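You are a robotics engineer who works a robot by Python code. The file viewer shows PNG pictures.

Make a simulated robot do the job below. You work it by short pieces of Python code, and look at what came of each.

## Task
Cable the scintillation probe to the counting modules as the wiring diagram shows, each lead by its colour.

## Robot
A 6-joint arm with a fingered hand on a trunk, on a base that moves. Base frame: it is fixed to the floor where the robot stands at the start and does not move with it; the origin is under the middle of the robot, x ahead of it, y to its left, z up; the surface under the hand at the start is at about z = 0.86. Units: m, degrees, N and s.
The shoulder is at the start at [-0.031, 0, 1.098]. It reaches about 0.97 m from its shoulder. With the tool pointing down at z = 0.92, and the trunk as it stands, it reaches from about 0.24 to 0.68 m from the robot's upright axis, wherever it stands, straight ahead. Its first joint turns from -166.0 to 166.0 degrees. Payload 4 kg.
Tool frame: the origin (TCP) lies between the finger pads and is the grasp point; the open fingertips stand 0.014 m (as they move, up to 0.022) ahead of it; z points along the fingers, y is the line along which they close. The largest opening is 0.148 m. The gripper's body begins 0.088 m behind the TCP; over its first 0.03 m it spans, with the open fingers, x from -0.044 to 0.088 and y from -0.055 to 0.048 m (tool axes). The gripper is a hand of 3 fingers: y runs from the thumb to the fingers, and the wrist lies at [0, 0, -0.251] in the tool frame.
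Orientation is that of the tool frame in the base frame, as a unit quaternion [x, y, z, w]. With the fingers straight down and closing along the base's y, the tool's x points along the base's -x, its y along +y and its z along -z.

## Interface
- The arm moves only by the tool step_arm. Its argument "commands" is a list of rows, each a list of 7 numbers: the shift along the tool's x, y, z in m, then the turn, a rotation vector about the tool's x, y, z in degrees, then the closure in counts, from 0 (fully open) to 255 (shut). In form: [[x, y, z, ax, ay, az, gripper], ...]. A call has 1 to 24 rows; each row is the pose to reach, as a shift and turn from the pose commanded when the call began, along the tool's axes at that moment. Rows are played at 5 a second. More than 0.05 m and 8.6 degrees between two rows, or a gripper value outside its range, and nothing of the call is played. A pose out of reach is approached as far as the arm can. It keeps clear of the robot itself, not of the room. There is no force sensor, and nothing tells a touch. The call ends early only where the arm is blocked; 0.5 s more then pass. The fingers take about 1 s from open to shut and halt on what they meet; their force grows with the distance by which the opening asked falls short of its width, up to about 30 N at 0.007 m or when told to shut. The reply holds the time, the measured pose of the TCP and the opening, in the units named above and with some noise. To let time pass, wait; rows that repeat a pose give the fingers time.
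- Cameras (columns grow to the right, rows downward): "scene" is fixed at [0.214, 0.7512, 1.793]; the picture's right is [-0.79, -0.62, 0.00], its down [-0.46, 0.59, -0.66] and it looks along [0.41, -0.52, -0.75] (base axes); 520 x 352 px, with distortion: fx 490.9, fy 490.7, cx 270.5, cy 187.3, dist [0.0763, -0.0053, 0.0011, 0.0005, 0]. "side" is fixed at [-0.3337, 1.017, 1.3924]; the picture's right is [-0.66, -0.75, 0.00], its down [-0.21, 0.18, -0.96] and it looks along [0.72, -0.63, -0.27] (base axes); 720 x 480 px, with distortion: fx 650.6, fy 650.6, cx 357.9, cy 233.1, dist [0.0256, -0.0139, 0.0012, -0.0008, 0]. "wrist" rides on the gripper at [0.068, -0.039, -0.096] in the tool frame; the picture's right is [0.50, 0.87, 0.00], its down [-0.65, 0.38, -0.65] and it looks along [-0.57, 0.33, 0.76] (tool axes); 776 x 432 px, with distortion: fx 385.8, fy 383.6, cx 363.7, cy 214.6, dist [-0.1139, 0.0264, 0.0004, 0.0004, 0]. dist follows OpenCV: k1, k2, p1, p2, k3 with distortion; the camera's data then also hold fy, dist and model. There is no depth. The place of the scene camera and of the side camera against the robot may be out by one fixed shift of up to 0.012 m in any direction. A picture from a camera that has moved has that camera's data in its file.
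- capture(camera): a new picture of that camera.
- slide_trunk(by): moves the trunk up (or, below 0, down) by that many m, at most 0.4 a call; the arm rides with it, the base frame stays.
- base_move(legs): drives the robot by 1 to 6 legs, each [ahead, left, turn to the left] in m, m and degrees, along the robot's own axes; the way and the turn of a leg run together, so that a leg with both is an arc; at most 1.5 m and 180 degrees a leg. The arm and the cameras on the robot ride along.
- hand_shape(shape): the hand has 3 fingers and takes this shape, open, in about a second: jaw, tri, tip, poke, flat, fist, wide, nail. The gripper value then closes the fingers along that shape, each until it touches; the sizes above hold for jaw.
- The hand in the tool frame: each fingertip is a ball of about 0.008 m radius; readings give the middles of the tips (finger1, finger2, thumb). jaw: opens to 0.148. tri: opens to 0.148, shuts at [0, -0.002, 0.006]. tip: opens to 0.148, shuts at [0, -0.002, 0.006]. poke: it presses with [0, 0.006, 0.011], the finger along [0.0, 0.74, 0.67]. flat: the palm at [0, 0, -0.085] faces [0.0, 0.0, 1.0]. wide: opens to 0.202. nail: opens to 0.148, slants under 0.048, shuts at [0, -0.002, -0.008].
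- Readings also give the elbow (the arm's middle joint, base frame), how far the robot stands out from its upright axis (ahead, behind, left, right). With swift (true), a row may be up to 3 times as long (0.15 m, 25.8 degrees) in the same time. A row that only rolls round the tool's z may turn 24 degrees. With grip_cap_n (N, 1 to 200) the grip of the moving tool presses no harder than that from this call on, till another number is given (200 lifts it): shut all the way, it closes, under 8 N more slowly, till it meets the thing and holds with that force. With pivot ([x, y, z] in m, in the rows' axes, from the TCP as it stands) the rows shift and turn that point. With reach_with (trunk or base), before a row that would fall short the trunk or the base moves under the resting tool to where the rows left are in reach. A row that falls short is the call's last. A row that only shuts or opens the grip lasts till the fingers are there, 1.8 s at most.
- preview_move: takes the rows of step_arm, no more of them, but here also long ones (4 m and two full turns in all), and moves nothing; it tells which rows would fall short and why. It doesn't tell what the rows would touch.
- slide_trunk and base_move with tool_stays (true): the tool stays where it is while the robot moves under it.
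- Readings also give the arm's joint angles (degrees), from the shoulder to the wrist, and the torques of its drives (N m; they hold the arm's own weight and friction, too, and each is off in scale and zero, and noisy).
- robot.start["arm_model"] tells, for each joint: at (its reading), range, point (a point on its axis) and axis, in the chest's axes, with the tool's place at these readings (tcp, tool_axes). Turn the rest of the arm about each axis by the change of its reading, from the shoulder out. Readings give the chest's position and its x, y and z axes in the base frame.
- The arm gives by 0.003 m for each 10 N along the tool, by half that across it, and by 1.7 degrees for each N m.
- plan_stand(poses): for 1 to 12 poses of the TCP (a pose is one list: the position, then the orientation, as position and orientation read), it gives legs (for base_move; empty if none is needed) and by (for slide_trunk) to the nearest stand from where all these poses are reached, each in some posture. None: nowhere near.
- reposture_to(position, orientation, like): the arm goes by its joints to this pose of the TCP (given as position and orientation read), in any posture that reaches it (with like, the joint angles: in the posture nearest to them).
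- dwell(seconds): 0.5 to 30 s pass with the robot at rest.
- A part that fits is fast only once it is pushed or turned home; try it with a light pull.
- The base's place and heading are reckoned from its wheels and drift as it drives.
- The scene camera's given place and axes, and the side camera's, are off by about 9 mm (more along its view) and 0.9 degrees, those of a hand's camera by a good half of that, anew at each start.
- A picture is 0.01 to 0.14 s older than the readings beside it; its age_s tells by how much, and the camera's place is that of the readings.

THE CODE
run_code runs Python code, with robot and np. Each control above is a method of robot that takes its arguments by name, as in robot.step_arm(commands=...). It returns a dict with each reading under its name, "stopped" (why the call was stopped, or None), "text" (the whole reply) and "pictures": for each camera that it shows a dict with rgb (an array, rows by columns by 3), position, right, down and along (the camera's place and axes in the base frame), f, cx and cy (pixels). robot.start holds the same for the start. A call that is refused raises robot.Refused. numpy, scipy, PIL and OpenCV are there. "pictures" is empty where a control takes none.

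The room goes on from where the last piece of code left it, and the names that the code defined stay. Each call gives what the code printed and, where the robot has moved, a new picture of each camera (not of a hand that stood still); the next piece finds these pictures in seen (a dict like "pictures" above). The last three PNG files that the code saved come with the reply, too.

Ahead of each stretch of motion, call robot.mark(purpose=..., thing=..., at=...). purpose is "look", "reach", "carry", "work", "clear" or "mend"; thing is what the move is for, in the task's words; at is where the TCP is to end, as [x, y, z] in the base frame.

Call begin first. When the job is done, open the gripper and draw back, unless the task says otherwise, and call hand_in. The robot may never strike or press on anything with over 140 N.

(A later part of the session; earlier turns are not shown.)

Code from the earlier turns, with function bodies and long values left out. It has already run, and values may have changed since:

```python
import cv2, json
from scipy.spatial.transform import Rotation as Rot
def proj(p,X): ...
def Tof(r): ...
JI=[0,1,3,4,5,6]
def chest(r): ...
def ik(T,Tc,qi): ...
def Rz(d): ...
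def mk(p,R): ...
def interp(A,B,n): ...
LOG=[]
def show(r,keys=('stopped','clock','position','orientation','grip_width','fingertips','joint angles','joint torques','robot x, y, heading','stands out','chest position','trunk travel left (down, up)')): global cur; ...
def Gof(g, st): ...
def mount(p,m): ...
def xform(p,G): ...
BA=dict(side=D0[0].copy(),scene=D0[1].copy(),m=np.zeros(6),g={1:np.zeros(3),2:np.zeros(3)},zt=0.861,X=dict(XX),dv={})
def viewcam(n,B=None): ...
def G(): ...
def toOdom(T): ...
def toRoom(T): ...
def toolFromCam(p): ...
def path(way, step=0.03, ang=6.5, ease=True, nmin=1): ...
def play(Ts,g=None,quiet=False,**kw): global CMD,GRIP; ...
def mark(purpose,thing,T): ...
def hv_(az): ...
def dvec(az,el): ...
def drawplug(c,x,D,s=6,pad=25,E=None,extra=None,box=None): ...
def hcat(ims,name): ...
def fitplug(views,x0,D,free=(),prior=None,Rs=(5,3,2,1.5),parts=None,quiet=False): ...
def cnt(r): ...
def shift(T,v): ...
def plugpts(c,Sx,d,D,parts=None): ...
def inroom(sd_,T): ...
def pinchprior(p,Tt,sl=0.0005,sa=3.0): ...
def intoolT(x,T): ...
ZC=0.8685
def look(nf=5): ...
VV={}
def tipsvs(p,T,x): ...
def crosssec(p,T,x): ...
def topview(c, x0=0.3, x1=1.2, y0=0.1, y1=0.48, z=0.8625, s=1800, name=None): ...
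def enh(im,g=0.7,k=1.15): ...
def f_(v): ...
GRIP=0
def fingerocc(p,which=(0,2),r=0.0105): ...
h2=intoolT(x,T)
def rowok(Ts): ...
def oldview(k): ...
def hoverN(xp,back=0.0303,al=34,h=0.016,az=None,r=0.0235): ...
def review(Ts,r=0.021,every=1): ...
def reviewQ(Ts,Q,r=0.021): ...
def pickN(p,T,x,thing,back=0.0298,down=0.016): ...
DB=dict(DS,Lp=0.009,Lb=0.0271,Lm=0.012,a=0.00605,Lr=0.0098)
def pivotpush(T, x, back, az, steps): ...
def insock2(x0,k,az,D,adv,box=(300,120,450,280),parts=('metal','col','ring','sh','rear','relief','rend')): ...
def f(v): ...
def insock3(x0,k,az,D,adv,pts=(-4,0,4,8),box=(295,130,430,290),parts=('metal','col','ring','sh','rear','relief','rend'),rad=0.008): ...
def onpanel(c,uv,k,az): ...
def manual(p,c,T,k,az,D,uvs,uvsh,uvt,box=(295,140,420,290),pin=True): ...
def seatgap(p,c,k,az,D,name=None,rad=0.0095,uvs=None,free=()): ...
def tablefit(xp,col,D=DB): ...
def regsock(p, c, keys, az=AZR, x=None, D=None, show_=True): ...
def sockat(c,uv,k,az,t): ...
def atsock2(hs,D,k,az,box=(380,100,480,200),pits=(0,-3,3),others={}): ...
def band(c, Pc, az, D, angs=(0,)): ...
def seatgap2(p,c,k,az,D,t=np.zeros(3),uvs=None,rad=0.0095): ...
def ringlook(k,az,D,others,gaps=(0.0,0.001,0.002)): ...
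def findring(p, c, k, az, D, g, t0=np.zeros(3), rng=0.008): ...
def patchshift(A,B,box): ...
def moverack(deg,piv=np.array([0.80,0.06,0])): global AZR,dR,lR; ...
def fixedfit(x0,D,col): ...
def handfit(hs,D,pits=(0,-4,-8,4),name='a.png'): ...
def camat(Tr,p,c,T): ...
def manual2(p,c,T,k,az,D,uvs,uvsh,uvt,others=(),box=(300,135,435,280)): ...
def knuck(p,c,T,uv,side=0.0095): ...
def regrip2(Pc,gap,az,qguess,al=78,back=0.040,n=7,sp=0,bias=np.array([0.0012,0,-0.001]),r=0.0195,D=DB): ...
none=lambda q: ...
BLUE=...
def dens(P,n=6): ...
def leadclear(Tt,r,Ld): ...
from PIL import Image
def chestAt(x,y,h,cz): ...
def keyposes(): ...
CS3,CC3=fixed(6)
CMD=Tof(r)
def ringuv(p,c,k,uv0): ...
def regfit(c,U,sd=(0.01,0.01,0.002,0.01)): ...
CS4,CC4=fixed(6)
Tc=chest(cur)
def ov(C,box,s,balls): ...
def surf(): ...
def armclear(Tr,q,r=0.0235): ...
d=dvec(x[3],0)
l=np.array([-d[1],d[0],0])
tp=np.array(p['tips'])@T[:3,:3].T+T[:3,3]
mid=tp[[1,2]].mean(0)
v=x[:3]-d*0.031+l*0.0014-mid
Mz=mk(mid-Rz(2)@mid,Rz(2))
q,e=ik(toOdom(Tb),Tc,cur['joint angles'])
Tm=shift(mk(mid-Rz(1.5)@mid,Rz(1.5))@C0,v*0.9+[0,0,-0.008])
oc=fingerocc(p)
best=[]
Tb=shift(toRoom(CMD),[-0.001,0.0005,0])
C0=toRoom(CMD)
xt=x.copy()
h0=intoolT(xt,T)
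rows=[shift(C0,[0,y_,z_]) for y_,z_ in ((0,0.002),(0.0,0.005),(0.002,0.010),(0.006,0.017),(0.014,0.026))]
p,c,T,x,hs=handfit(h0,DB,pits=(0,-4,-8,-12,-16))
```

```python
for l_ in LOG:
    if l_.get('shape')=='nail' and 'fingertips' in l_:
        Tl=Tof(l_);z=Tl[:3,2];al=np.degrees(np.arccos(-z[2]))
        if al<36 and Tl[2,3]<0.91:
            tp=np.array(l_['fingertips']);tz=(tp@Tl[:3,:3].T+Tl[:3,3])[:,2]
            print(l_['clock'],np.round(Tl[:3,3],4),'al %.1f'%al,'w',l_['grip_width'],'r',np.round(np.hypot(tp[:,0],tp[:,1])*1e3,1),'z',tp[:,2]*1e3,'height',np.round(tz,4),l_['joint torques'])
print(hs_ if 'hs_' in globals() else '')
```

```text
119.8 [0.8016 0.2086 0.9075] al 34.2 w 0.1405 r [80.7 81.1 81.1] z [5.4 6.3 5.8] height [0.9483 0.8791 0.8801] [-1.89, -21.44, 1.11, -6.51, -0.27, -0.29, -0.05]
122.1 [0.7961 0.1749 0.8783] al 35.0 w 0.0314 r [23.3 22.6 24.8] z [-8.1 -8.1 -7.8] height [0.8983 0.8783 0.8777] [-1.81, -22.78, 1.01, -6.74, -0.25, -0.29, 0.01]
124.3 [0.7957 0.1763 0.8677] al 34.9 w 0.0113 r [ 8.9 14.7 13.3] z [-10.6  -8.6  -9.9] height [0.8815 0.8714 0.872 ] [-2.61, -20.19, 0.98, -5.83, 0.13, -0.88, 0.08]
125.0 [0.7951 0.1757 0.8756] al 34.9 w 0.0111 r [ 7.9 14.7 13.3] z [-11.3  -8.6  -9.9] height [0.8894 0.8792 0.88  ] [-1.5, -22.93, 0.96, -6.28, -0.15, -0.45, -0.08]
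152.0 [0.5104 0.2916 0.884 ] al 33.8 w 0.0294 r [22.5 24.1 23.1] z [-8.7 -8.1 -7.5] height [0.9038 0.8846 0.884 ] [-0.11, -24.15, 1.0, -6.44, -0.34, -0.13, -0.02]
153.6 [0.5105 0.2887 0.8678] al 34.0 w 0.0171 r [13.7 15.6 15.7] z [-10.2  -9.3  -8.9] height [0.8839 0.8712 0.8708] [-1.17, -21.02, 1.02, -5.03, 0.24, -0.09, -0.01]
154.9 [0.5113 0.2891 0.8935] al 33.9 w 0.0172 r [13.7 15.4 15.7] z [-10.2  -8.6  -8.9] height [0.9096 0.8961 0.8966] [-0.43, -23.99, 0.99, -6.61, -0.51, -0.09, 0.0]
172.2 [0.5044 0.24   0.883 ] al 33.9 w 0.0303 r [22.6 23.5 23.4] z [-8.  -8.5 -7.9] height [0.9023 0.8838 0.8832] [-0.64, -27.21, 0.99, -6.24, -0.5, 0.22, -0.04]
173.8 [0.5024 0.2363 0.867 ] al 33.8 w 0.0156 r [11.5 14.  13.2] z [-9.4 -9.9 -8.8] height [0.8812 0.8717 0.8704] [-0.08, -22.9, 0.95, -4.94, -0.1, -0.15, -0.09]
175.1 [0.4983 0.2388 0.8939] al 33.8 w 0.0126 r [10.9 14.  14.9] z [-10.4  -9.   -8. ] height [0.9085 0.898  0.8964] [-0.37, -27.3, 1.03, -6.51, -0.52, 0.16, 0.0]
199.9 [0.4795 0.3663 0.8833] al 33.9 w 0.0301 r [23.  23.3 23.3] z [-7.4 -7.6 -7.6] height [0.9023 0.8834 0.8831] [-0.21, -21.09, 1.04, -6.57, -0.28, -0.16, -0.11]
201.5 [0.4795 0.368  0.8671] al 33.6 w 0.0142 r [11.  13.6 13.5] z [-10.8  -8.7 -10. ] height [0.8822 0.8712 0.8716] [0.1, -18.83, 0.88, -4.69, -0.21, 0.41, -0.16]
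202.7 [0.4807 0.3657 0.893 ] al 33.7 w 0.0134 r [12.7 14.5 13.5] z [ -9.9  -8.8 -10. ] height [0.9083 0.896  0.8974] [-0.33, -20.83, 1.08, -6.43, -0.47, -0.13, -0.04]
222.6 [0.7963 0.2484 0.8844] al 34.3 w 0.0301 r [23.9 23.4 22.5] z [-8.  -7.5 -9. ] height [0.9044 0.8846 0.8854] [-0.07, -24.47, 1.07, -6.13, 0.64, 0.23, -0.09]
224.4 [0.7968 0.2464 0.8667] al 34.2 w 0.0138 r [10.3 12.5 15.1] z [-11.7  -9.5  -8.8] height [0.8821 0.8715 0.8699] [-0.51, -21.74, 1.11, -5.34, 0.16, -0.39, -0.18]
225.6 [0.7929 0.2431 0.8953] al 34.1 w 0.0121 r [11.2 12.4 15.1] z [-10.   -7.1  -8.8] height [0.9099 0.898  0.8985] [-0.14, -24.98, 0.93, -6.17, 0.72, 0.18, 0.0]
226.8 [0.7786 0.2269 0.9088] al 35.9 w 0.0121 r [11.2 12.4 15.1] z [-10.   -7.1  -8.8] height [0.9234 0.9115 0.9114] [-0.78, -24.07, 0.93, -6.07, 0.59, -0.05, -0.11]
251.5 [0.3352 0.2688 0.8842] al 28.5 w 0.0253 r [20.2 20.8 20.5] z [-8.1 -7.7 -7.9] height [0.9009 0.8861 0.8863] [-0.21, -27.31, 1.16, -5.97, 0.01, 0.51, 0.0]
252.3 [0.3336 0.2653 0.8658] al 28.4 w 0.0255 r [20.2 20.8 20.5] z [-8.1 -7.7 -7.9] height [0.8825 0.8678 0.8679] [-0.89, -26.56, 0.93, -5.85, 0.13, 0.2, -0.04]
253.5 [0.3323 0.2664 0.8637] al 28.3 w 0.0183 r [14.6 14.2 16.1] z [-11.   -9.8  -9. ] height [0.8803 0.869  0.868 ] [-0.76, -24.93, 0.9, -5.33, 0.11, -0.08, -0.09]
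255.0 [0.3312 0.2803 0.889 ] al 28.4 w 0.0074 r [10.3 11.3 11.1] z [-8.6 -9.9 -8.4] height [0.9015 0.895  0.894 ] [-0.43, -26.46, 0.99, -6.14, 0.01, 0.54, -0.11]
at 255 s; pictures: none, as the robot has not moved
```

```python
H={k:v for k,v in globals().items() if isinstance(v,tuple) and len(v)==2 and all(isinstance(a,np.ndarray) and a.shape==(3,) for a in v)}
for k,v in H.items(): print(k,np.round(v[0]*1e3,1),np.round(v[1],2),round(90-np.degrees(np.arccos(v[1][2])),1))
L_=[]
for k,v in VV.items():
    if v.get('kind')=='w' and 'tips' in v['p']:
        Tl=toolFromCam(v['p']);al=np.degrees(np.arccos(-Tl[2,2]));tp=np.array(v['p']['tips'])
        if al<37 and tp[0,2]<-0.005 and Tl[2,3]<0.92: print(k,np.round(Tl[:3,3],4),round(al,1),np.round(np.hypot(tp[:,0],tp[:,1])*1e3,1));L_.append(k)
```

```text
h10 [ 3.3  0.3 19.8] [0.48 0.29 0.83] 55.7
h11 [ 2.   1.3 21.9] [0.5  0.3  0.81] 54.2
h13 [ 2.1  1.6 22.6] [0.54 0.31 0.78] 51.3
h14 [ 2.4  1.5 22.6] [0.55 0.31 0.78] 50.9
hg [ 2.7  0.2 23.5] [0.56 0.21 0.8 ] 53.5
h0 [14.9  8.9  7.8] [0.8  0.36 0.47] 28.3
h [3.6 5.9 8.9] [0.6  0.46 0.65] 40.8
h2 [4.2 5.4 8.9] [0.66 0.41 0.63] 39.3
hm [ 1.6 -0.  13. ] [0.35 0.12 0.93] 68.0
h3 [ 2.9  0.1 11.6] [0.32 0.14 0.94] 69.8
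h4 [ 1.6 -0.  13. ] [0.39 0.1  0.91] 66.1
hs [10.5  9.9  9.8] [0.52 0.44 0.74] 47.4
w75 [0.7969 0.1769 0.8765] 35.0 [23.3 22.6 24.8]
w76 [0.7969 0.1769 0.8765] 35.0 [23.3 22.6 24.8]
w77 [0.7965 0.1767 0.8676] 35.0 [ 8.9 14.7 13.3]
w78 [0.7965 0.1767 0.8676] 35.0 [ 8.9 14.7 13.3]
w79 [0.7965 0.1761 0.8748] 35.0 [ 7.9 14.7 13.3]
w80 [0.7965 0.1761 0.8748] 35.0 [ 7.9 14.7 13.3]
w108 [0.512  0.2939 0.8834] 33.8 [22.5 24.1 23.1]
w109 [0.512  0.2939 0.8834] 33.8 [22.5 24.1 23.1]
w110 [0.512  0.2939 0.8834] 33.8 [22.5 24.1 23.1]
w111 [0.512  0.2939 0.8834] 33.8 [22.5 24.1 23.1]
w112 [0.5117 0.2904 0.867 ] 33.9 [13.7 15.6 15.7]
w113 [0.5117 0.2904 0.867 ] 33.9 [13.7 15.6 15.7]
w114 [0.5124 0.2902 0.8941] 33.8 [13.7 15.4 15.7]
w115 [0.5124 0.2902 0.8941] 33.8 [13.7 15.4 15.7]
w116 [0.6322 0.1782 0.9121] 35.4 [12.9 15.4 15.7]
w117 [0.6322 0.1782 0.9121] 35.4 [12.9 15.4 15.7]
w118 [0.63   0.1707 0.9139] 34.8 [12.9 15.4 15.7]
w119 [0.63   0.1707 0.9139] 34.8 [12.9 15.4 15.7]
w120 [0.6291 0.1586 0.9149] 34.7 [ 8.8 15.2 15.5]
w121 [0.6291 0.1586 0.9149] 34.7 [ 8.8 15.2 15.5]
w128 [0.507  0.2414 0.882 ] 33.9 [22.6 23.5 23.4]
w129 [0.507  0.2414 0.882 ] 33.9 [22.6 23.5 23.4]
w130 [0.507  0.2414 0.882 ] 33.9 [22.6 23.5 23.4]
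w131 [0.5042 0.2376 0.8665] 33.8 [11.5 14.  13.2]
w132 [0.5042 0.2376 0.8665] 33.8 [11.5 14.  13.2]
w133 [0.5002 0.2399 0.8952] 34.0 [10.9 14.  14.9]
w134 [0.5003 0.2398 0.8951] 34.0 [10.9 14.  14.9]
w161 [0.4811 0.368  0.8819] 34.1 [23.  23.3 23.3]
w162 [0.4811 0.368  0.8819] 34.1 [23.  23.3 23.3]
w163 [0.4805 0.3686 0.8658] 33.8 [11.  13.6 13.5]
w164 [0.4805 0.3686 0.8658] 33.8 [11.  13.6 13.5]
w165 [0.4806 0.3661 0.8963] 34.0 [12.7 14.5 13.5]
w166 [0.4806 0.3661 0.8963] 34.0 [12.7 14.5 13.5]
w187 [0.7984 0.2484 0.8824] 34.4 [23.9 23.4 22.5]
w188 [0.7984 0.2484 0.8824] 34.4 [23.9 23.4 22.5]
w189 [0.7974 0.247  0.8656] 34.2 [10.3 12.5 15.1]
w190 [0.7974 0.247  0.8656] 34.2 [10.3 12.5 15.1]
w191 [0.793  0.2434 0.8946] 34.2 [11.2 12.4 15.1]
w192 [0.793  0.2434 0.8946] 34.2 [11.2 12.4 15.1]
w193 [0.7795 0.2284 0.9098] 36.0 [11.2 12.4 15.1]
w194 [0.7795 0.2284 0.9098] 36.0 [11.2 12.4 15.1]
w214 [0.3348 0.2696 0.8824] 28.5 [20.2 20.8 20.5]
w215 [0.3348 0.2696 0.8824] 28.5 [20.2 20.8 20.5]
w216 [0.334  0.2658 0.8664] 28.5 [20.2 20.8 20.5]
w217 [0.334  0.2658 0.8664] 28.5 [20.2 20.8 20.5]
w218 [0.3319 0.2675 0.8636] 28.4 [14.6 14.2 16.1]
w219 [0.3322 0.2817 0.8881] 28.5 [10.3 11.3 11.1]
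w220 [0.3322 0.2817 0.8881] 28.5 [10.3 11.3 11.1]
at 255 s; pictures: none, as the robot has not moved
```

```python
def crp(k,box=(290,130,450,290),s=3): 
    im=VV[k]['p']['rgb'];o=np.array(Image.fromarray(enh(im,0.6,1.2)).crop(box).resize(((box[2]-box[0])*s,(box[3]-box[1])*s),Image.LANCZOS));cv2.putText(o,k,(5,20),0,0.7,(255,0,255),2);return o
Image.fromarray(np.vstack([np.hstack([crp(k) for k in ('w132','w164','w190','w218')]),np.hstack([crp(k) for k in ('w134','w166','w192','w217')])])).save('a.png')
for k,xp in (('w130',(0.5,0.2)),):
    pass
def refit(k,xi,D=DB,sz=0.004):
    pp=VV[k]['p'];cc=xform(mount(pp,BA['m']),Gof(BA['g'][VV[k]['st']],VV[k]['st']));TT=Gof(BA['g'][VV[k]['st']],VV[k]['st'])@toolFromCam(pp);return pp,cc,TT
for k in ('w134','w166','w192'):
    pp,cc,TT=refit(k,None);oc=fingerocc(pp,r=0.0095);best=[]
    for pt in (0,-4,-8,4):
        for yw in (0,-4,4):
            x0=inroom(h2,TT);Pv=x0[:3]-dvec(x0[3],x0[4])*0.022;x0[3]+=yw;x0[4]+=pt;x0[:3]=Pv+dvec(x0[3],x0[4])*0.022
            x_,_,E=fitplug([(cc,oc)],x0,DB,prior=pinchprior(pp,TT,sl=0.0006,sa=4)[0],Rs=(8,5,3,2,1.5),quiet=True)
            best.append((int(sum(((np.abs(((proj(cc,P)-e)*n).sum(1))<0.7)&ok).sum() for (t,P),(e,n,ok) in zip(plugpts(cc,x_[:3],dvec(x_[3],x_[4]),DB),E[0]))),*x_))
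    best.sort(reverse=True);x_=np.array(best[0][1:]);print(k,best[0][0],x_,intoolT(x_,TT));crosssec(pp,TT,x_)
```

```text
w134 34 [  0.523    0.2606   0.8892 174.1843 -11.5223] (array([0.0041, 0.0064, 0.0116]), array([0.5426, 0.4497, 0.7095]))
f1 along -13.0 left 0.8 up 18.3 radial 18.3 ang 88
f2 along -22.4 left -11.8 up 5.6 radial 13.1 ang 155
th along -25.8 left 13.4 up 3.2 radial 13.8 ang 13
w166 33 [  0.5003   0.3799   0.897  185.0939  -3.2526] (array([0.0078, 0.0014, 0.0042]), array([0.7354, 0.3108, 0.6022]))
f1 along -4.5 left -1.4 up 14.4 radial 14.4 ang 95
f2 along -21.5 left -12.9 up 1.0 radial 12.9 ang 176
th along -19.2 left 10.8 up 2.6 radial 11.1 ang 14
w192 27 [ 0.8376  0.2762  0.8906 -0.442  -7.1959] (array([0.0058, 0.0023, 0.009 ]), array([0.6805, 0.3175, 0.6604]))
f1 along -8.8 left 0.6 up 17.5 radial 17.6 ang 88
f2 along -20.3 left -10.7 up 4.1 radial 11.4 ang 159
th along -21.1 left 13.7 up 4.5 radial 14.4 ang 18
at 255 s; pictures: a.png
```

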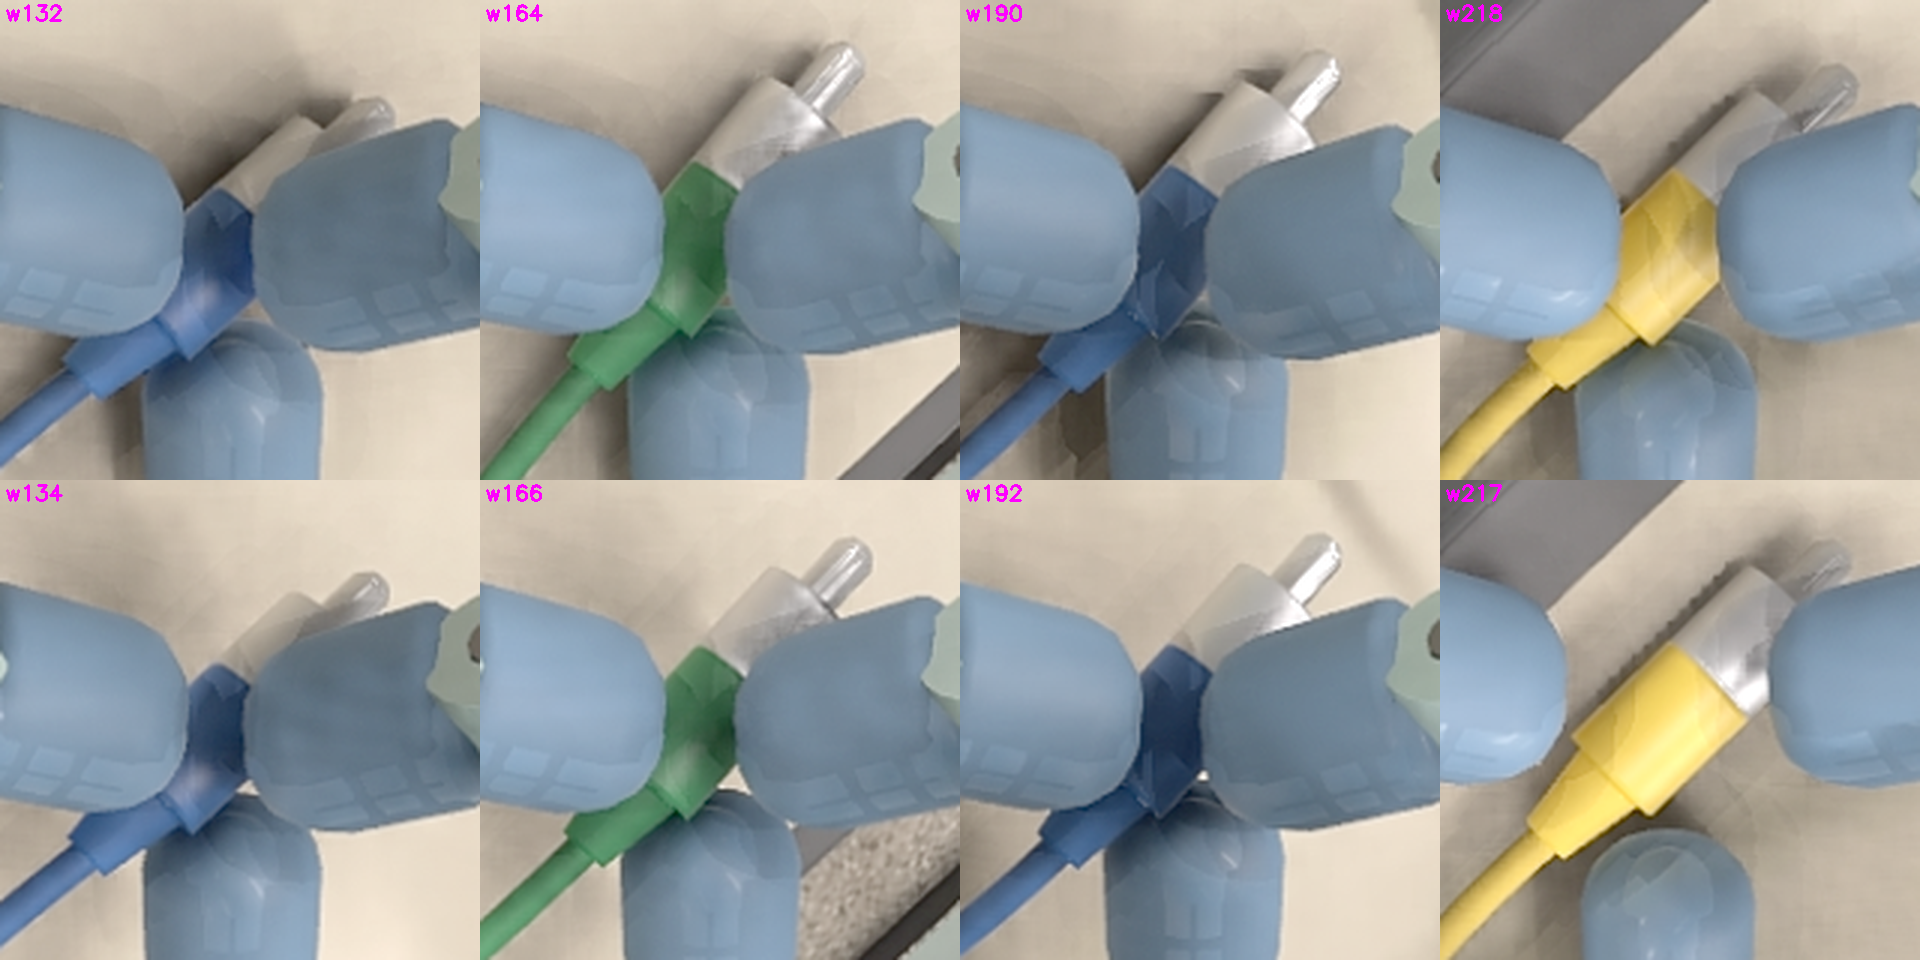

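```python
oc=fingerocc(p);best=[]
for dz in (0.863,0.865):
  for dy in (-0.001,0.001,0.003,0.005):
    for dx in (-0.001,0.001):
      xi=np.array([0.369+dx,0.294+dy,dz,87.2,0])
      x_,_,E=fitplug([(c,oc)],xi,DB,prior=lambda v:[(v[2]-0.864)/0.001,v[4]/0.3,(v[3]-87)/5],Rs=(2.5,2,1.5),quiet=True)
      best.append((int(sum(((np.abs(((proj(c,P)-e)*n).sum(1))<0.7)&ok).sum() for (t,P),(e,n,ok) in zip(plugpts(c,x_[:3],dvec(x_[3],x_[4]),DB),E[0]))),*x_))
best.sort(reverse=True);print(np.array(best)[:5]);x=np.array(best[0][1:]);hcat([drawplug(c,x,DB,5,pad=40)],'a.png')
def hov(xp,az,al,sp,back=0.030,h=0.016,r=0.0235):
    Th=hoverN(xp,az=az,al=al,back=back,h=h,r=r);P=xp[:3]-dvec(xp[3],0)*back;P[2]=ZC+h;R=Rot.from_rotvec(hv_(az)*np.radians(sp)).as_matrix();return mk(P-R@P,R)@Th
cp=cur['robot x, y, heading']
for dz in (0,0.07,0.12):
  Tc=chestAt(*cp,0.925+dz)
  for al,az,sp in ((33,81,-2.5),(34,81,-3),(34,83,-4),(34,79,-2)):
    Tb=shift(hov(x,az,al,sp),[0,0,-0.020]);q,e=ik(toOdom(Tb),Tc,cur['joint angles']);q2,e2=ik(toOdom(shift(Tb,[0,0,0.02])),Tc,q)
    print(dz,al,az,sp,np.round(q[JI]),round(e,1),round(q2[5]),round(e2,1),{k:min(v) for k,v in armclear(Tb,q).items()},'blue',round(leadclear(Tb,0.0235,BLUE)*1e3))
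Tc=chest(cur)
```

```text
[[29.      0.3663  0.2971  0.8645 83.5776  0.0596]
 [21.      0.366   0.2929  0.8647 86.6176  0.0408]
 [20.      0.3684  0.2966  0.863  76.6212 -0.0918]
 [19.      0.3682  0.2965  0.8637 77.5418  0.0217]
 [18.      0.3668  0.2983  0.864  83.4421  0.0116]]
0 33 81 -2.5 [  12.   48.   35.    3.  118. -125.] 0.0 122 0.0 {'fing': 41, 'neck': 10, 'drum': 21, 'fore': 40, 'cam': 96} blue 12
0 34 81 -3 [  12.   49.   32.    3.  120. -125.] 0.0 124 0.0 {'fing': 40, 'neck': 10, 'drum': 19, 'fore': 38, 'cam': 96} blue 12
0 34 83 -4 [  12.   50.   32.    3.  120. -127.] 0.0 124 0.0 {'fing': 41, 'neck': 9, 'drum': 18, 'fore': 37, 'cam': 95} blue 11
0 34 79 -2 [  12.   49.   32.    3.  120. -123.] 0.0 124 0.0 {'fing': 39, 'neck': 10, 'drum': 20, 'fore': 38, 'cam': 96} blue 13
0.07 33 81 -2.5 [  11.   52.   41.    2.  109. -125.] 0.0 111 0.0 {'fing': 41, 'neck': 10, 'drum': 21, 'fore': 43, 'cam': 96} blue 12
0.07 34 81 -3 [  11.   53.   39.    3.  111. -125.] 0.0 113 0.0 {'fing': 40, 'neck': 10, 'drum': 19, 'fore': 41, 'cam': 96} blue 12
0.07 34 83 -4 [  11.   54.   38.    2.  111. -127.] 0.0 114 0.0 {'fing': 41, 'neck': 9, 'drum': 18, 'fore': 40, 'cam': 95} blue 11
0.07 34 79 -2 [  11.   53.   39.    3.  111. -123.] 0.0 113 0.0 {'fing': 39, 'neck': 10, 'drum': 20, 'fore': 41, 'cam': 96} blue 13
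0.12 33 81 -2.5 [  11.   56.   43.    2.  104. -125.] 0.0 106 0.0 {'fing': 41, 'neck': 10, 'drum': 21, 'fore': 44, 'cam': 96} blue 12
0.12 34 81 -3 [  11.   58.   41.    2.  106. -125.] 0.0 108 0.0 {'fing': 40, 'neck': 10, 'drum': 19, 'fore': 42, 'cam': 96} blue 12
0.12 34 83 -4 [  11.   58.   41.    2.  106. -127.] 0.0 108 0.0 {'fing': 41, 'neck': 9, 'drum': 18, 'fore': 41, 'cam': 95} blue 11
0.12 34 79 -2 [  11.   58.   41.    3.  105. -123.] 0.0 107 0.0 {'fing': 39, 'neck': 10, 'drum': 20, 'fore': 43, 'cam': 96} blue 13
at 255 s; pictures: a.png
```

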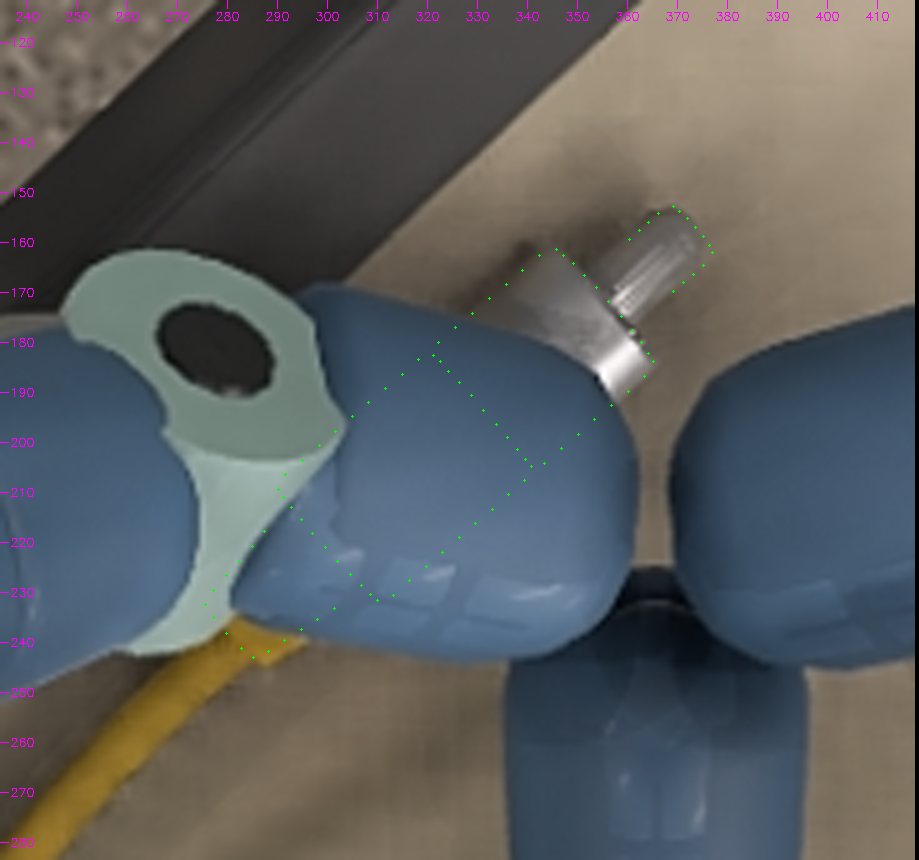

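```python
xy2=np.array([0.3663,0.2971,0.8645,84.5,0]);Th=hov(xy2,81,34,-2,h=0.014)
mark('mend','yellow lead, near plug',Th)
r=robot.slide_trunk(by=0.09,tool_stays=True);show(r,keys=('stopped','clock','joint angles','chest position'));CMD=Tof(r);Tc=chest(cur);print(toRoom(CMD)[:3,3])
Ts=path([Th],step=0.006,ang=2.5,nmin=3);q=np.array(cur['joint angles'])
for t in Ts:
    q,e=ik(t,Tc,q);print(np.round(toRoom(t)[:3,3],4),np.round(q[JI]),{k:min(v) for k,v in armclear(toRoom(t),q).items()},round(leadclear(toRoom(t),0.0235,BLUE)*1e3))
```

```text
stopped None
clock 257.1
joint angles [10.1, 47.6, 0.0, 48.5, -0.1, 101.4, -124.2]
chest position [0.4832, 0.8509, 1.0169]
[0.3663 0.2881 0.8891]
[0.3662 0.287  0.888 ] [  10.   49.   47.    0.  103. -124.] {'fing': 51, 'neck': 28, 'drum': 20, 'fore': 67, 'cam': 101} 2
[0.366  0.2847 0.8858] [  10.   52.   42.    1.  107. -124.] {'fing': 47, 'neck': 23, 'drum': 19, 'fore': 58, 'cam': 98} 1
[0.3658 0.2824 0.8835] [  11.   55.   36.    1.  111. -124.] {'fing': 42, 'neck': 19, 'drum': 20, 'fore': 50, 'cam': 95} 2
[0.3657 0.2813 0.8824] [  11.   57.   33.    2.  113. -124.] {'fing': 40, 'neck': 17, 'drum': 20, 'fore': 45, 'cam': 94} 3
at 257 s; pictures: scene, wrist, side
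```

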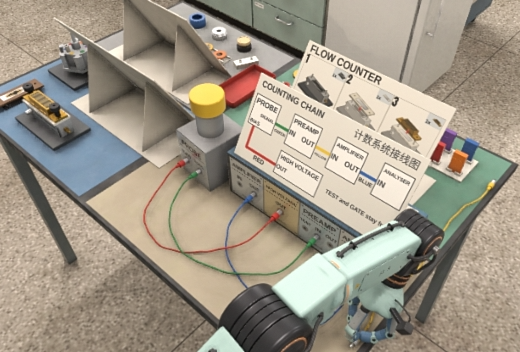

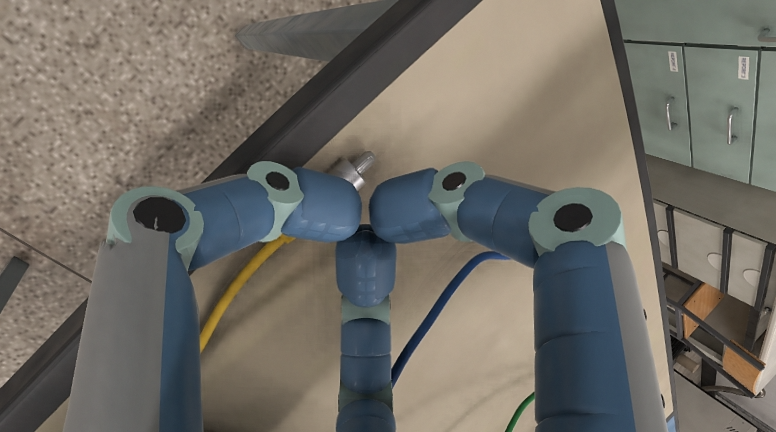

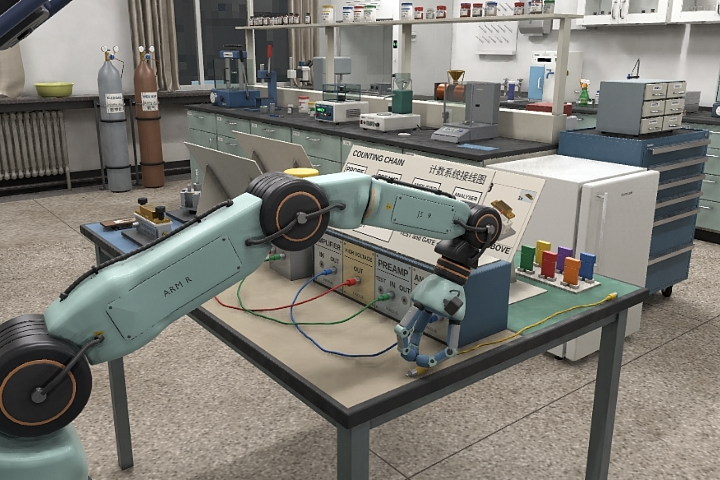

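```python
sd=dict(viewcam('side'),rgb=seen['side']['rgb']);sc=dict(viewcam('scene'),rgb=seen['scene']['rgb'])
ims=[topview(C_,0.26,0.44,-0.42,0.34,z=0.864,s=1500) for C_ in (CS3,CS4,sd,CC3,CC4,sc)]
Image.fromarray(np.hstack(ims)).save('a.png')
hcat([np.array(Image.fromarray(C_['rgb']).crop((560,265,660,325)).resize((600,360),Image.LANCZOS)) for C_ in (CS3,CS4,sd)],'b.png')
```

```text
at 257 s; pictures: a.png, b.png
```

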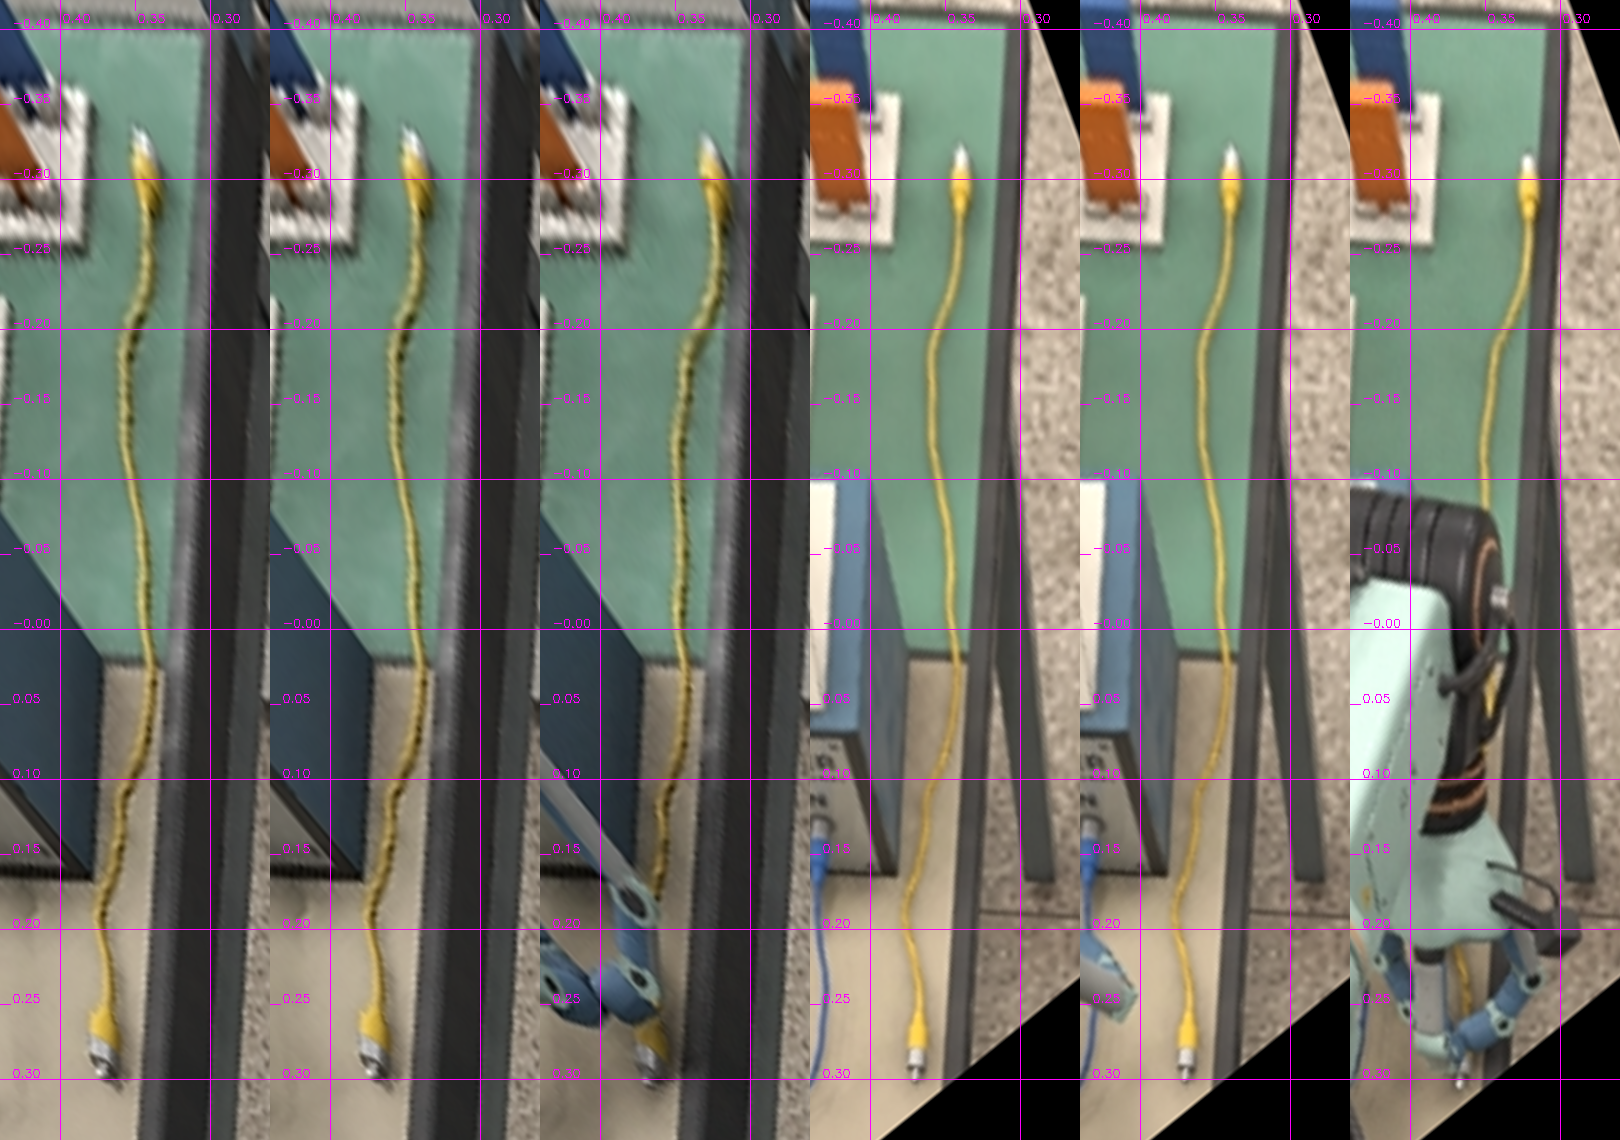

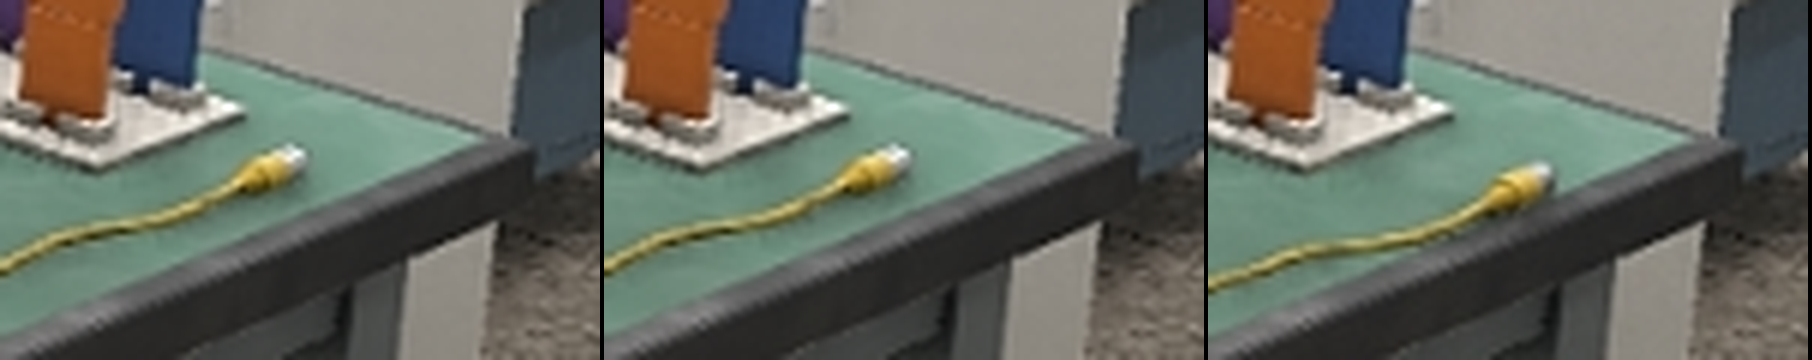

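```python
pw=dict(seen['wrist']);cw=xform(mount(dict(VV['w220']['p'],**{k:pw[k] for k in ('rgb','position','right','down','along')}),BA['m']),G());oc=fingerocc(VV['w220']['p']);best=[]
for dy in (-0.001,0.001):
    for dx in (-0.001,0,0.001):
      xi=np.array([0.3663+dx,0.2971+dy,0.8645,84.5,0])
      x_,_,E=fitplug([(cw,oc)],xi,DB,prior=lambda v:[(v[2]-0.8645)/0.0003,v[4]/0.3,(v[3]-85)/3],Rs=(2.5,2,1.5),quiet=True)
      best.append((int(sum(((np.abs(((proj(cw,P)-e)*n).sum(1))<0.7)&ok).sum() for (t,P),(e,n,ok) in zip(plugpts(cw,x_[:3],dvec(x_[3],x_[4]),DB),E[0]))),*x_))
best.sort(reverse=True);print(np.array(best));xb=np.array(best[0][1:]);hcat([drawplug(cw,xb,DB,5,pad=40)],'a.png')
xy2=np.r_[(xb[:2]+np.array([0.3663,0.2971]))/2,0.8645,84.5,0]
Tb=hov(xy2,81.5,34,-2,h=-0.001,back=0.0305);Th=shift(Tb,[0,0,0.015]);C0=toRoom(CMD)
rows=[interp(C0,Th,2)[0],Th,shift(Tb,[0,0,0.006]),Tb];q=np.array(cur['joint angles'])
for t in rows:
    q,e=ik(toOdom(t),Tc,q);print(np.round(t[:3,3],4),np.round(q[JI]),{k:min(v) for k,v in armclear(t,q).items()})
print(len(interp(C0,Th,2)));rowok([toOdom(t) for t in rows])
```

```text
[[28.      0.3661  0.297   0.8646 81.7361  0.0582]
 [27.      0.3673  0.2971  0.8644 84.3474 -0.0238]
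 [27.      0.3661  0.2967  0.8645 81.9194 -0.1657]
 [27.      0.3655  0.2972  0.8645 87.1921 -0.047 ]
 [23.      0.3674  0.2967  0.8645 84.1259  0.0459]
 [22.      0.3655  0.2968  0.8645 87.0162 -0.118 ]]
[0.3658 0.2844 0.8858] [  10.   52.   42.    1.  107. -124.] {'fing': 46, 'neck': 23, 'drum': 18, 'fore': 58, 'cam': 97}
[0.3654 0.2807 0.8824] [  11.   57.   32.    2.  114. -125.] {'fing': 40, 'neck': 17, 'drum': 20, 'fore': 44, 'cam': 93}
[0.3654 0.2807 0.8734] [  11.   58.   33.    2.  113. -125.] {'fing': 40, 'neck': 11, 'drum': 19, 'fore': 41, 'cam': 93}
[0.3654 0.2807 0.8674] [  11.   58.   34.    2.  112. -125.] {'fing': 40, 'neck': 8, 'drum': 17, 'fore': 38, 'cam': 93}
2
max turn 3.0 max step 0.009 rows 4
at 257 s; pictures: a.png
```

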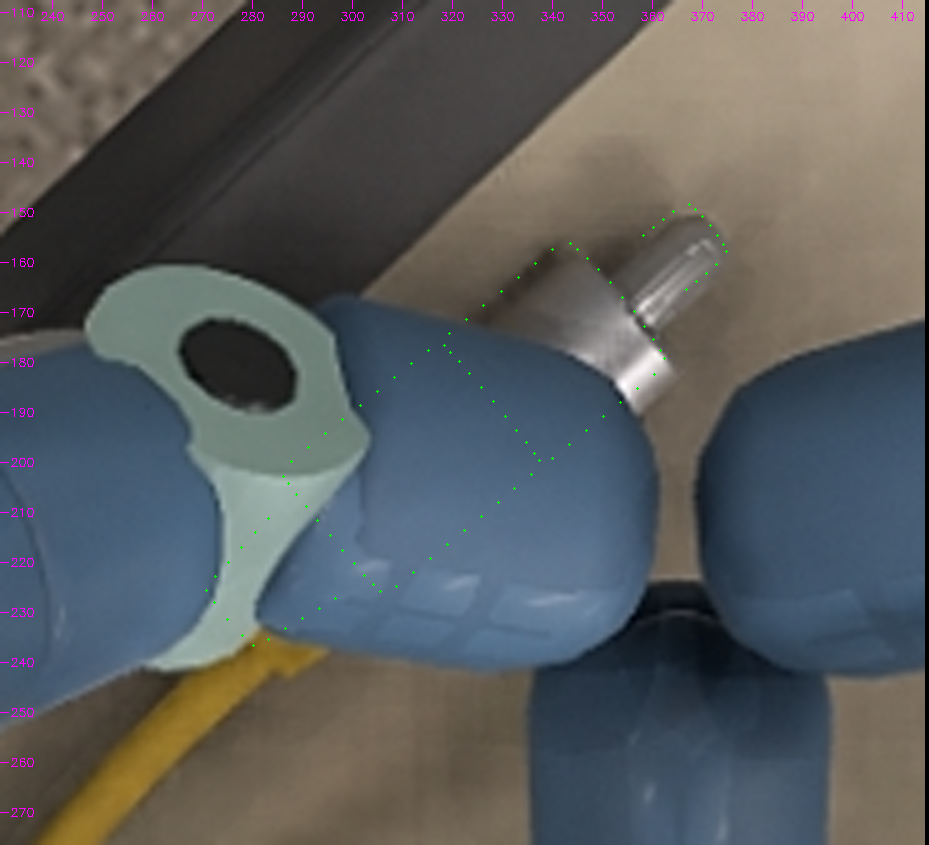

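```python
xy2=np.array([0.3673,0.2971,0.8645,85.5,0])
Tb=shift(hov(xy2,82,34,-2,h=-0.0015,back=0.0303),[-0.0008,0,0]);Th=shift(Tb,[0,0,0.015])
rows=[interp(C0,Th,2)[0],Th,shift(Tb,[0,0,0.005]),Tb]
mark('mend','yellow lead, near plug',Tb)
r=play([toOdom(t) for t in rows],cnt(0.0235))
p,c,T=look(3);oc=fingerocc(p);print('T-CMD',(T[:3,3]-toRoom(CMD)[:3,3])*1000);best=[]
for dz in (0.863,0.865):
  for dx in (-0.001,0,0.001):
      xi=np.array([xy2[0]+dx,xy2[1],dz,85.5,0])
      x_,_,E=fitplug([(c,oc)],xi,DB,prior=lambda v:[(v[2]-0.8645)/0.001,v[4]/0.3],Rs=(2.5,2,1.5),quiet=True)
      best.append((int(sum(((np.abs(((proj(c,P)-e)*n).sum(1))<0.7)&ok).sum() for (t,P),(e,n,ok) in zip(plugpts(c,x_[:3],dvec(x_[3],x_[4]),DB),E[0]))),*x_))
best.sort(reverse=True);print(np.array(best));x=np.array(best[0][1:]);tipsvs(p,T,x);crosssec(p,T,x)
hcat([drawplug(c,x,DB,5,pad=40)],'a.png')
```

```text
stopped None
clock 258.3
grip_width 0.0302
fingertips [[0.0199, 0.0124, -0.0083], [-0.0203, 0.0122, -0.0082], [-0.0005, -0.0206, -0.0095]]
joint angles [10.5, 58.1, 0.0, 32.8, 1.0, 112.2, -124.9]
joint torques [-2.51, -25.36, 1.06, -4.83, 0.7, -0.52, -0.17]
chest position [0.4842, 0.8526, 1.0175]
TCP room [0.3647 0.2818 0.8683] err mm(room axes) [-1.3561  0.8339  1.3617] deg [0.2724 0.0899 0.0214]
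T-CMD [-0.2514  1.0456  1.5273]
[[79.      0.3665  0.2977  0.8649 85.3939 -0.8594]
 [78.      0.3664  0.2977  0.865  85.4936 -0.8272]
 [77.      0.3664  0.2977  0.8649 85.6673 -0.6502]
 [75.      0.3676  0.2978  0.8641 85.3397 -0.2998]
 [75.      0.3664  0.2977  0.8649 85.6694 -0.6596]
 [61.      0.3648  0.2976  0.8651 85.3423 -0.0607]]
pinch along -29.9 lat -1.4 height over contact 1.2 (each [1.  1.3]) spread 38.3
f1 along -1.3 left -1.7 up 23.5 radial 23.6 ang 94
f2 along -31.0 left -20.5 up 4.1 radial 20.9 ang 169
th along -29.0 left 17.8 up 4.5 radial 18.3 ang 14
at 258 s; pictures: scene, wrist, side, a.png
```

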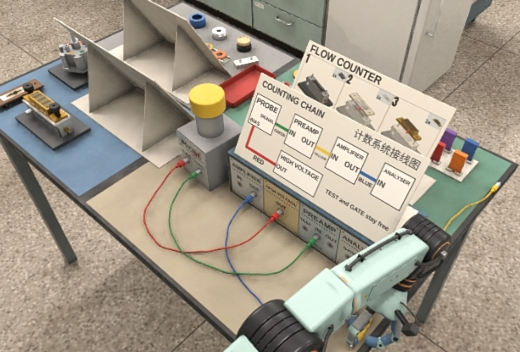

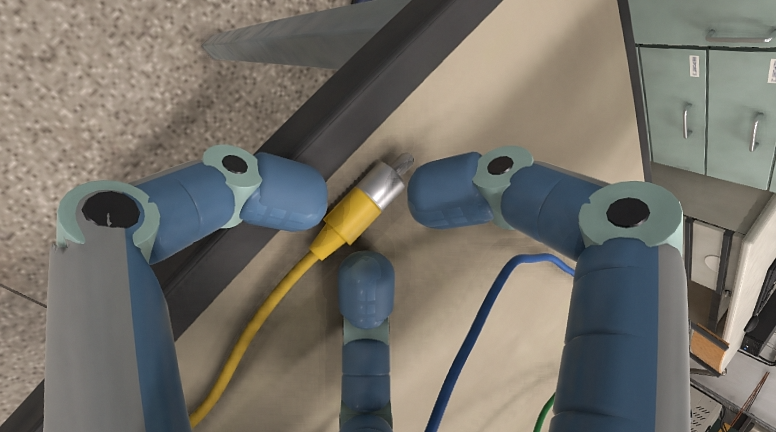

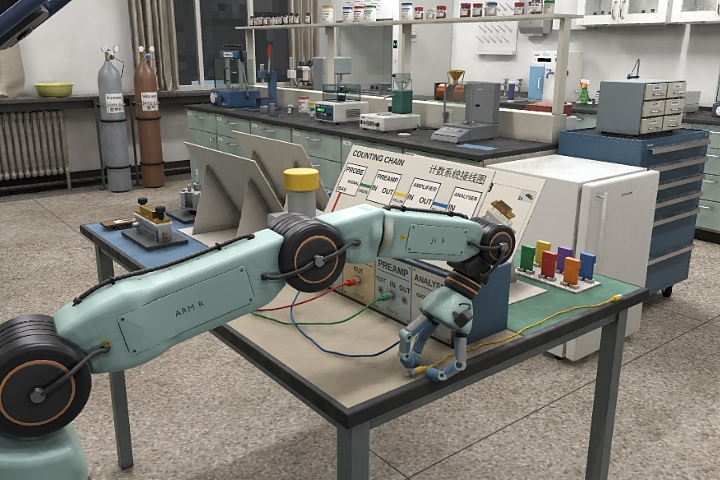

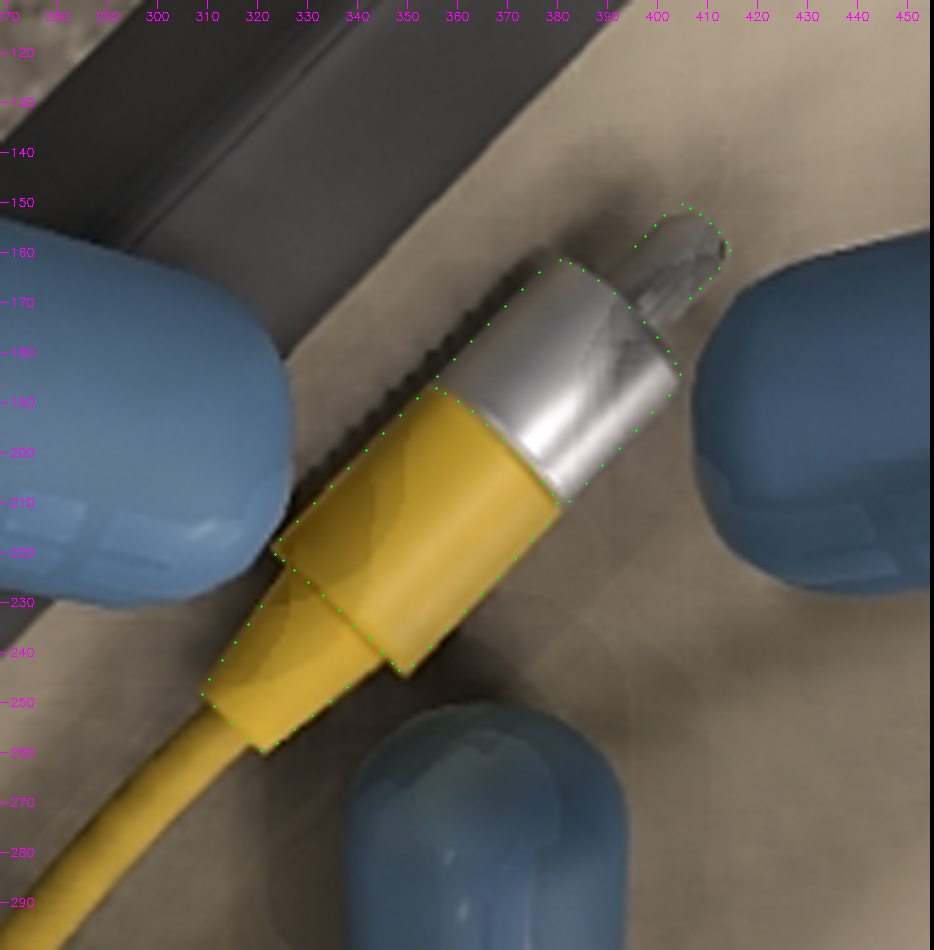

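```python
tp=np.array(p['tips'])@T[:3,:3].T+T[:3,3];mid=tp[[1,2]].mean(0);Rl=Rot.from_rotvec(hv_(82)*np.radians(1.0)).as_matrix()
Tb=shift(mk(mid-Rl@mid,Rl)@toRoom(CMD),[-0.0006,-0.0005,0])
r=play([toOdom(t) for t in (shift(Tb,[0,0,-0.0018]),shift(Tb,[0,0,-0.0032]),shift(Tb,[0,0,-0.0034]))],[cnt(0.017),cnt(0.0115),cnt(0.0105)],grip_cap_n=5)
p,c,T=look(3);print('T-CMD',(T[:3,3]-toRoom(CMD)[:3,3])*1000);tp=np.array(p['tips']);print(np.hypot(tp[:,0],tp[:,1]),(tp@T[:3,:3].T+T[:3,3])[:,2])
Image.fromarray(np.hstack([crp(k) for k in ('w164','w190','w218',c['name'])])).save('a.png')
```

```text
stopped None
clock 259.4
grip_width 0.0164
fingertips [[0.0111, 0.0058, -0.011], [-0.0112, 0.0067, -0.0099], [-0.0001, -0.015, -0.01]]
joint angles [10.3, 58.2, 0.0, 33.0, 0.4, 111.7, -124.4]
joint torques [-1.64, -24.22, 1.0, -3.99, 0.46, 0.1, -0.18]
chest position [0.4843, 0.8522, 1.0175]
TCP room [0.3652 0.2793 0.8671] err mm(room axes) [-0.2596 -1.1502  3.5408] deg [ 0.1622 -0.1003  0.1584]
T-CMD [0.254  0.5308 0.8107]
[0.0125 0.0131 0.015 ] [0.8805 0.8692 0.8683]
at 259 s; pictures: scene, wrist, side, a.png
```

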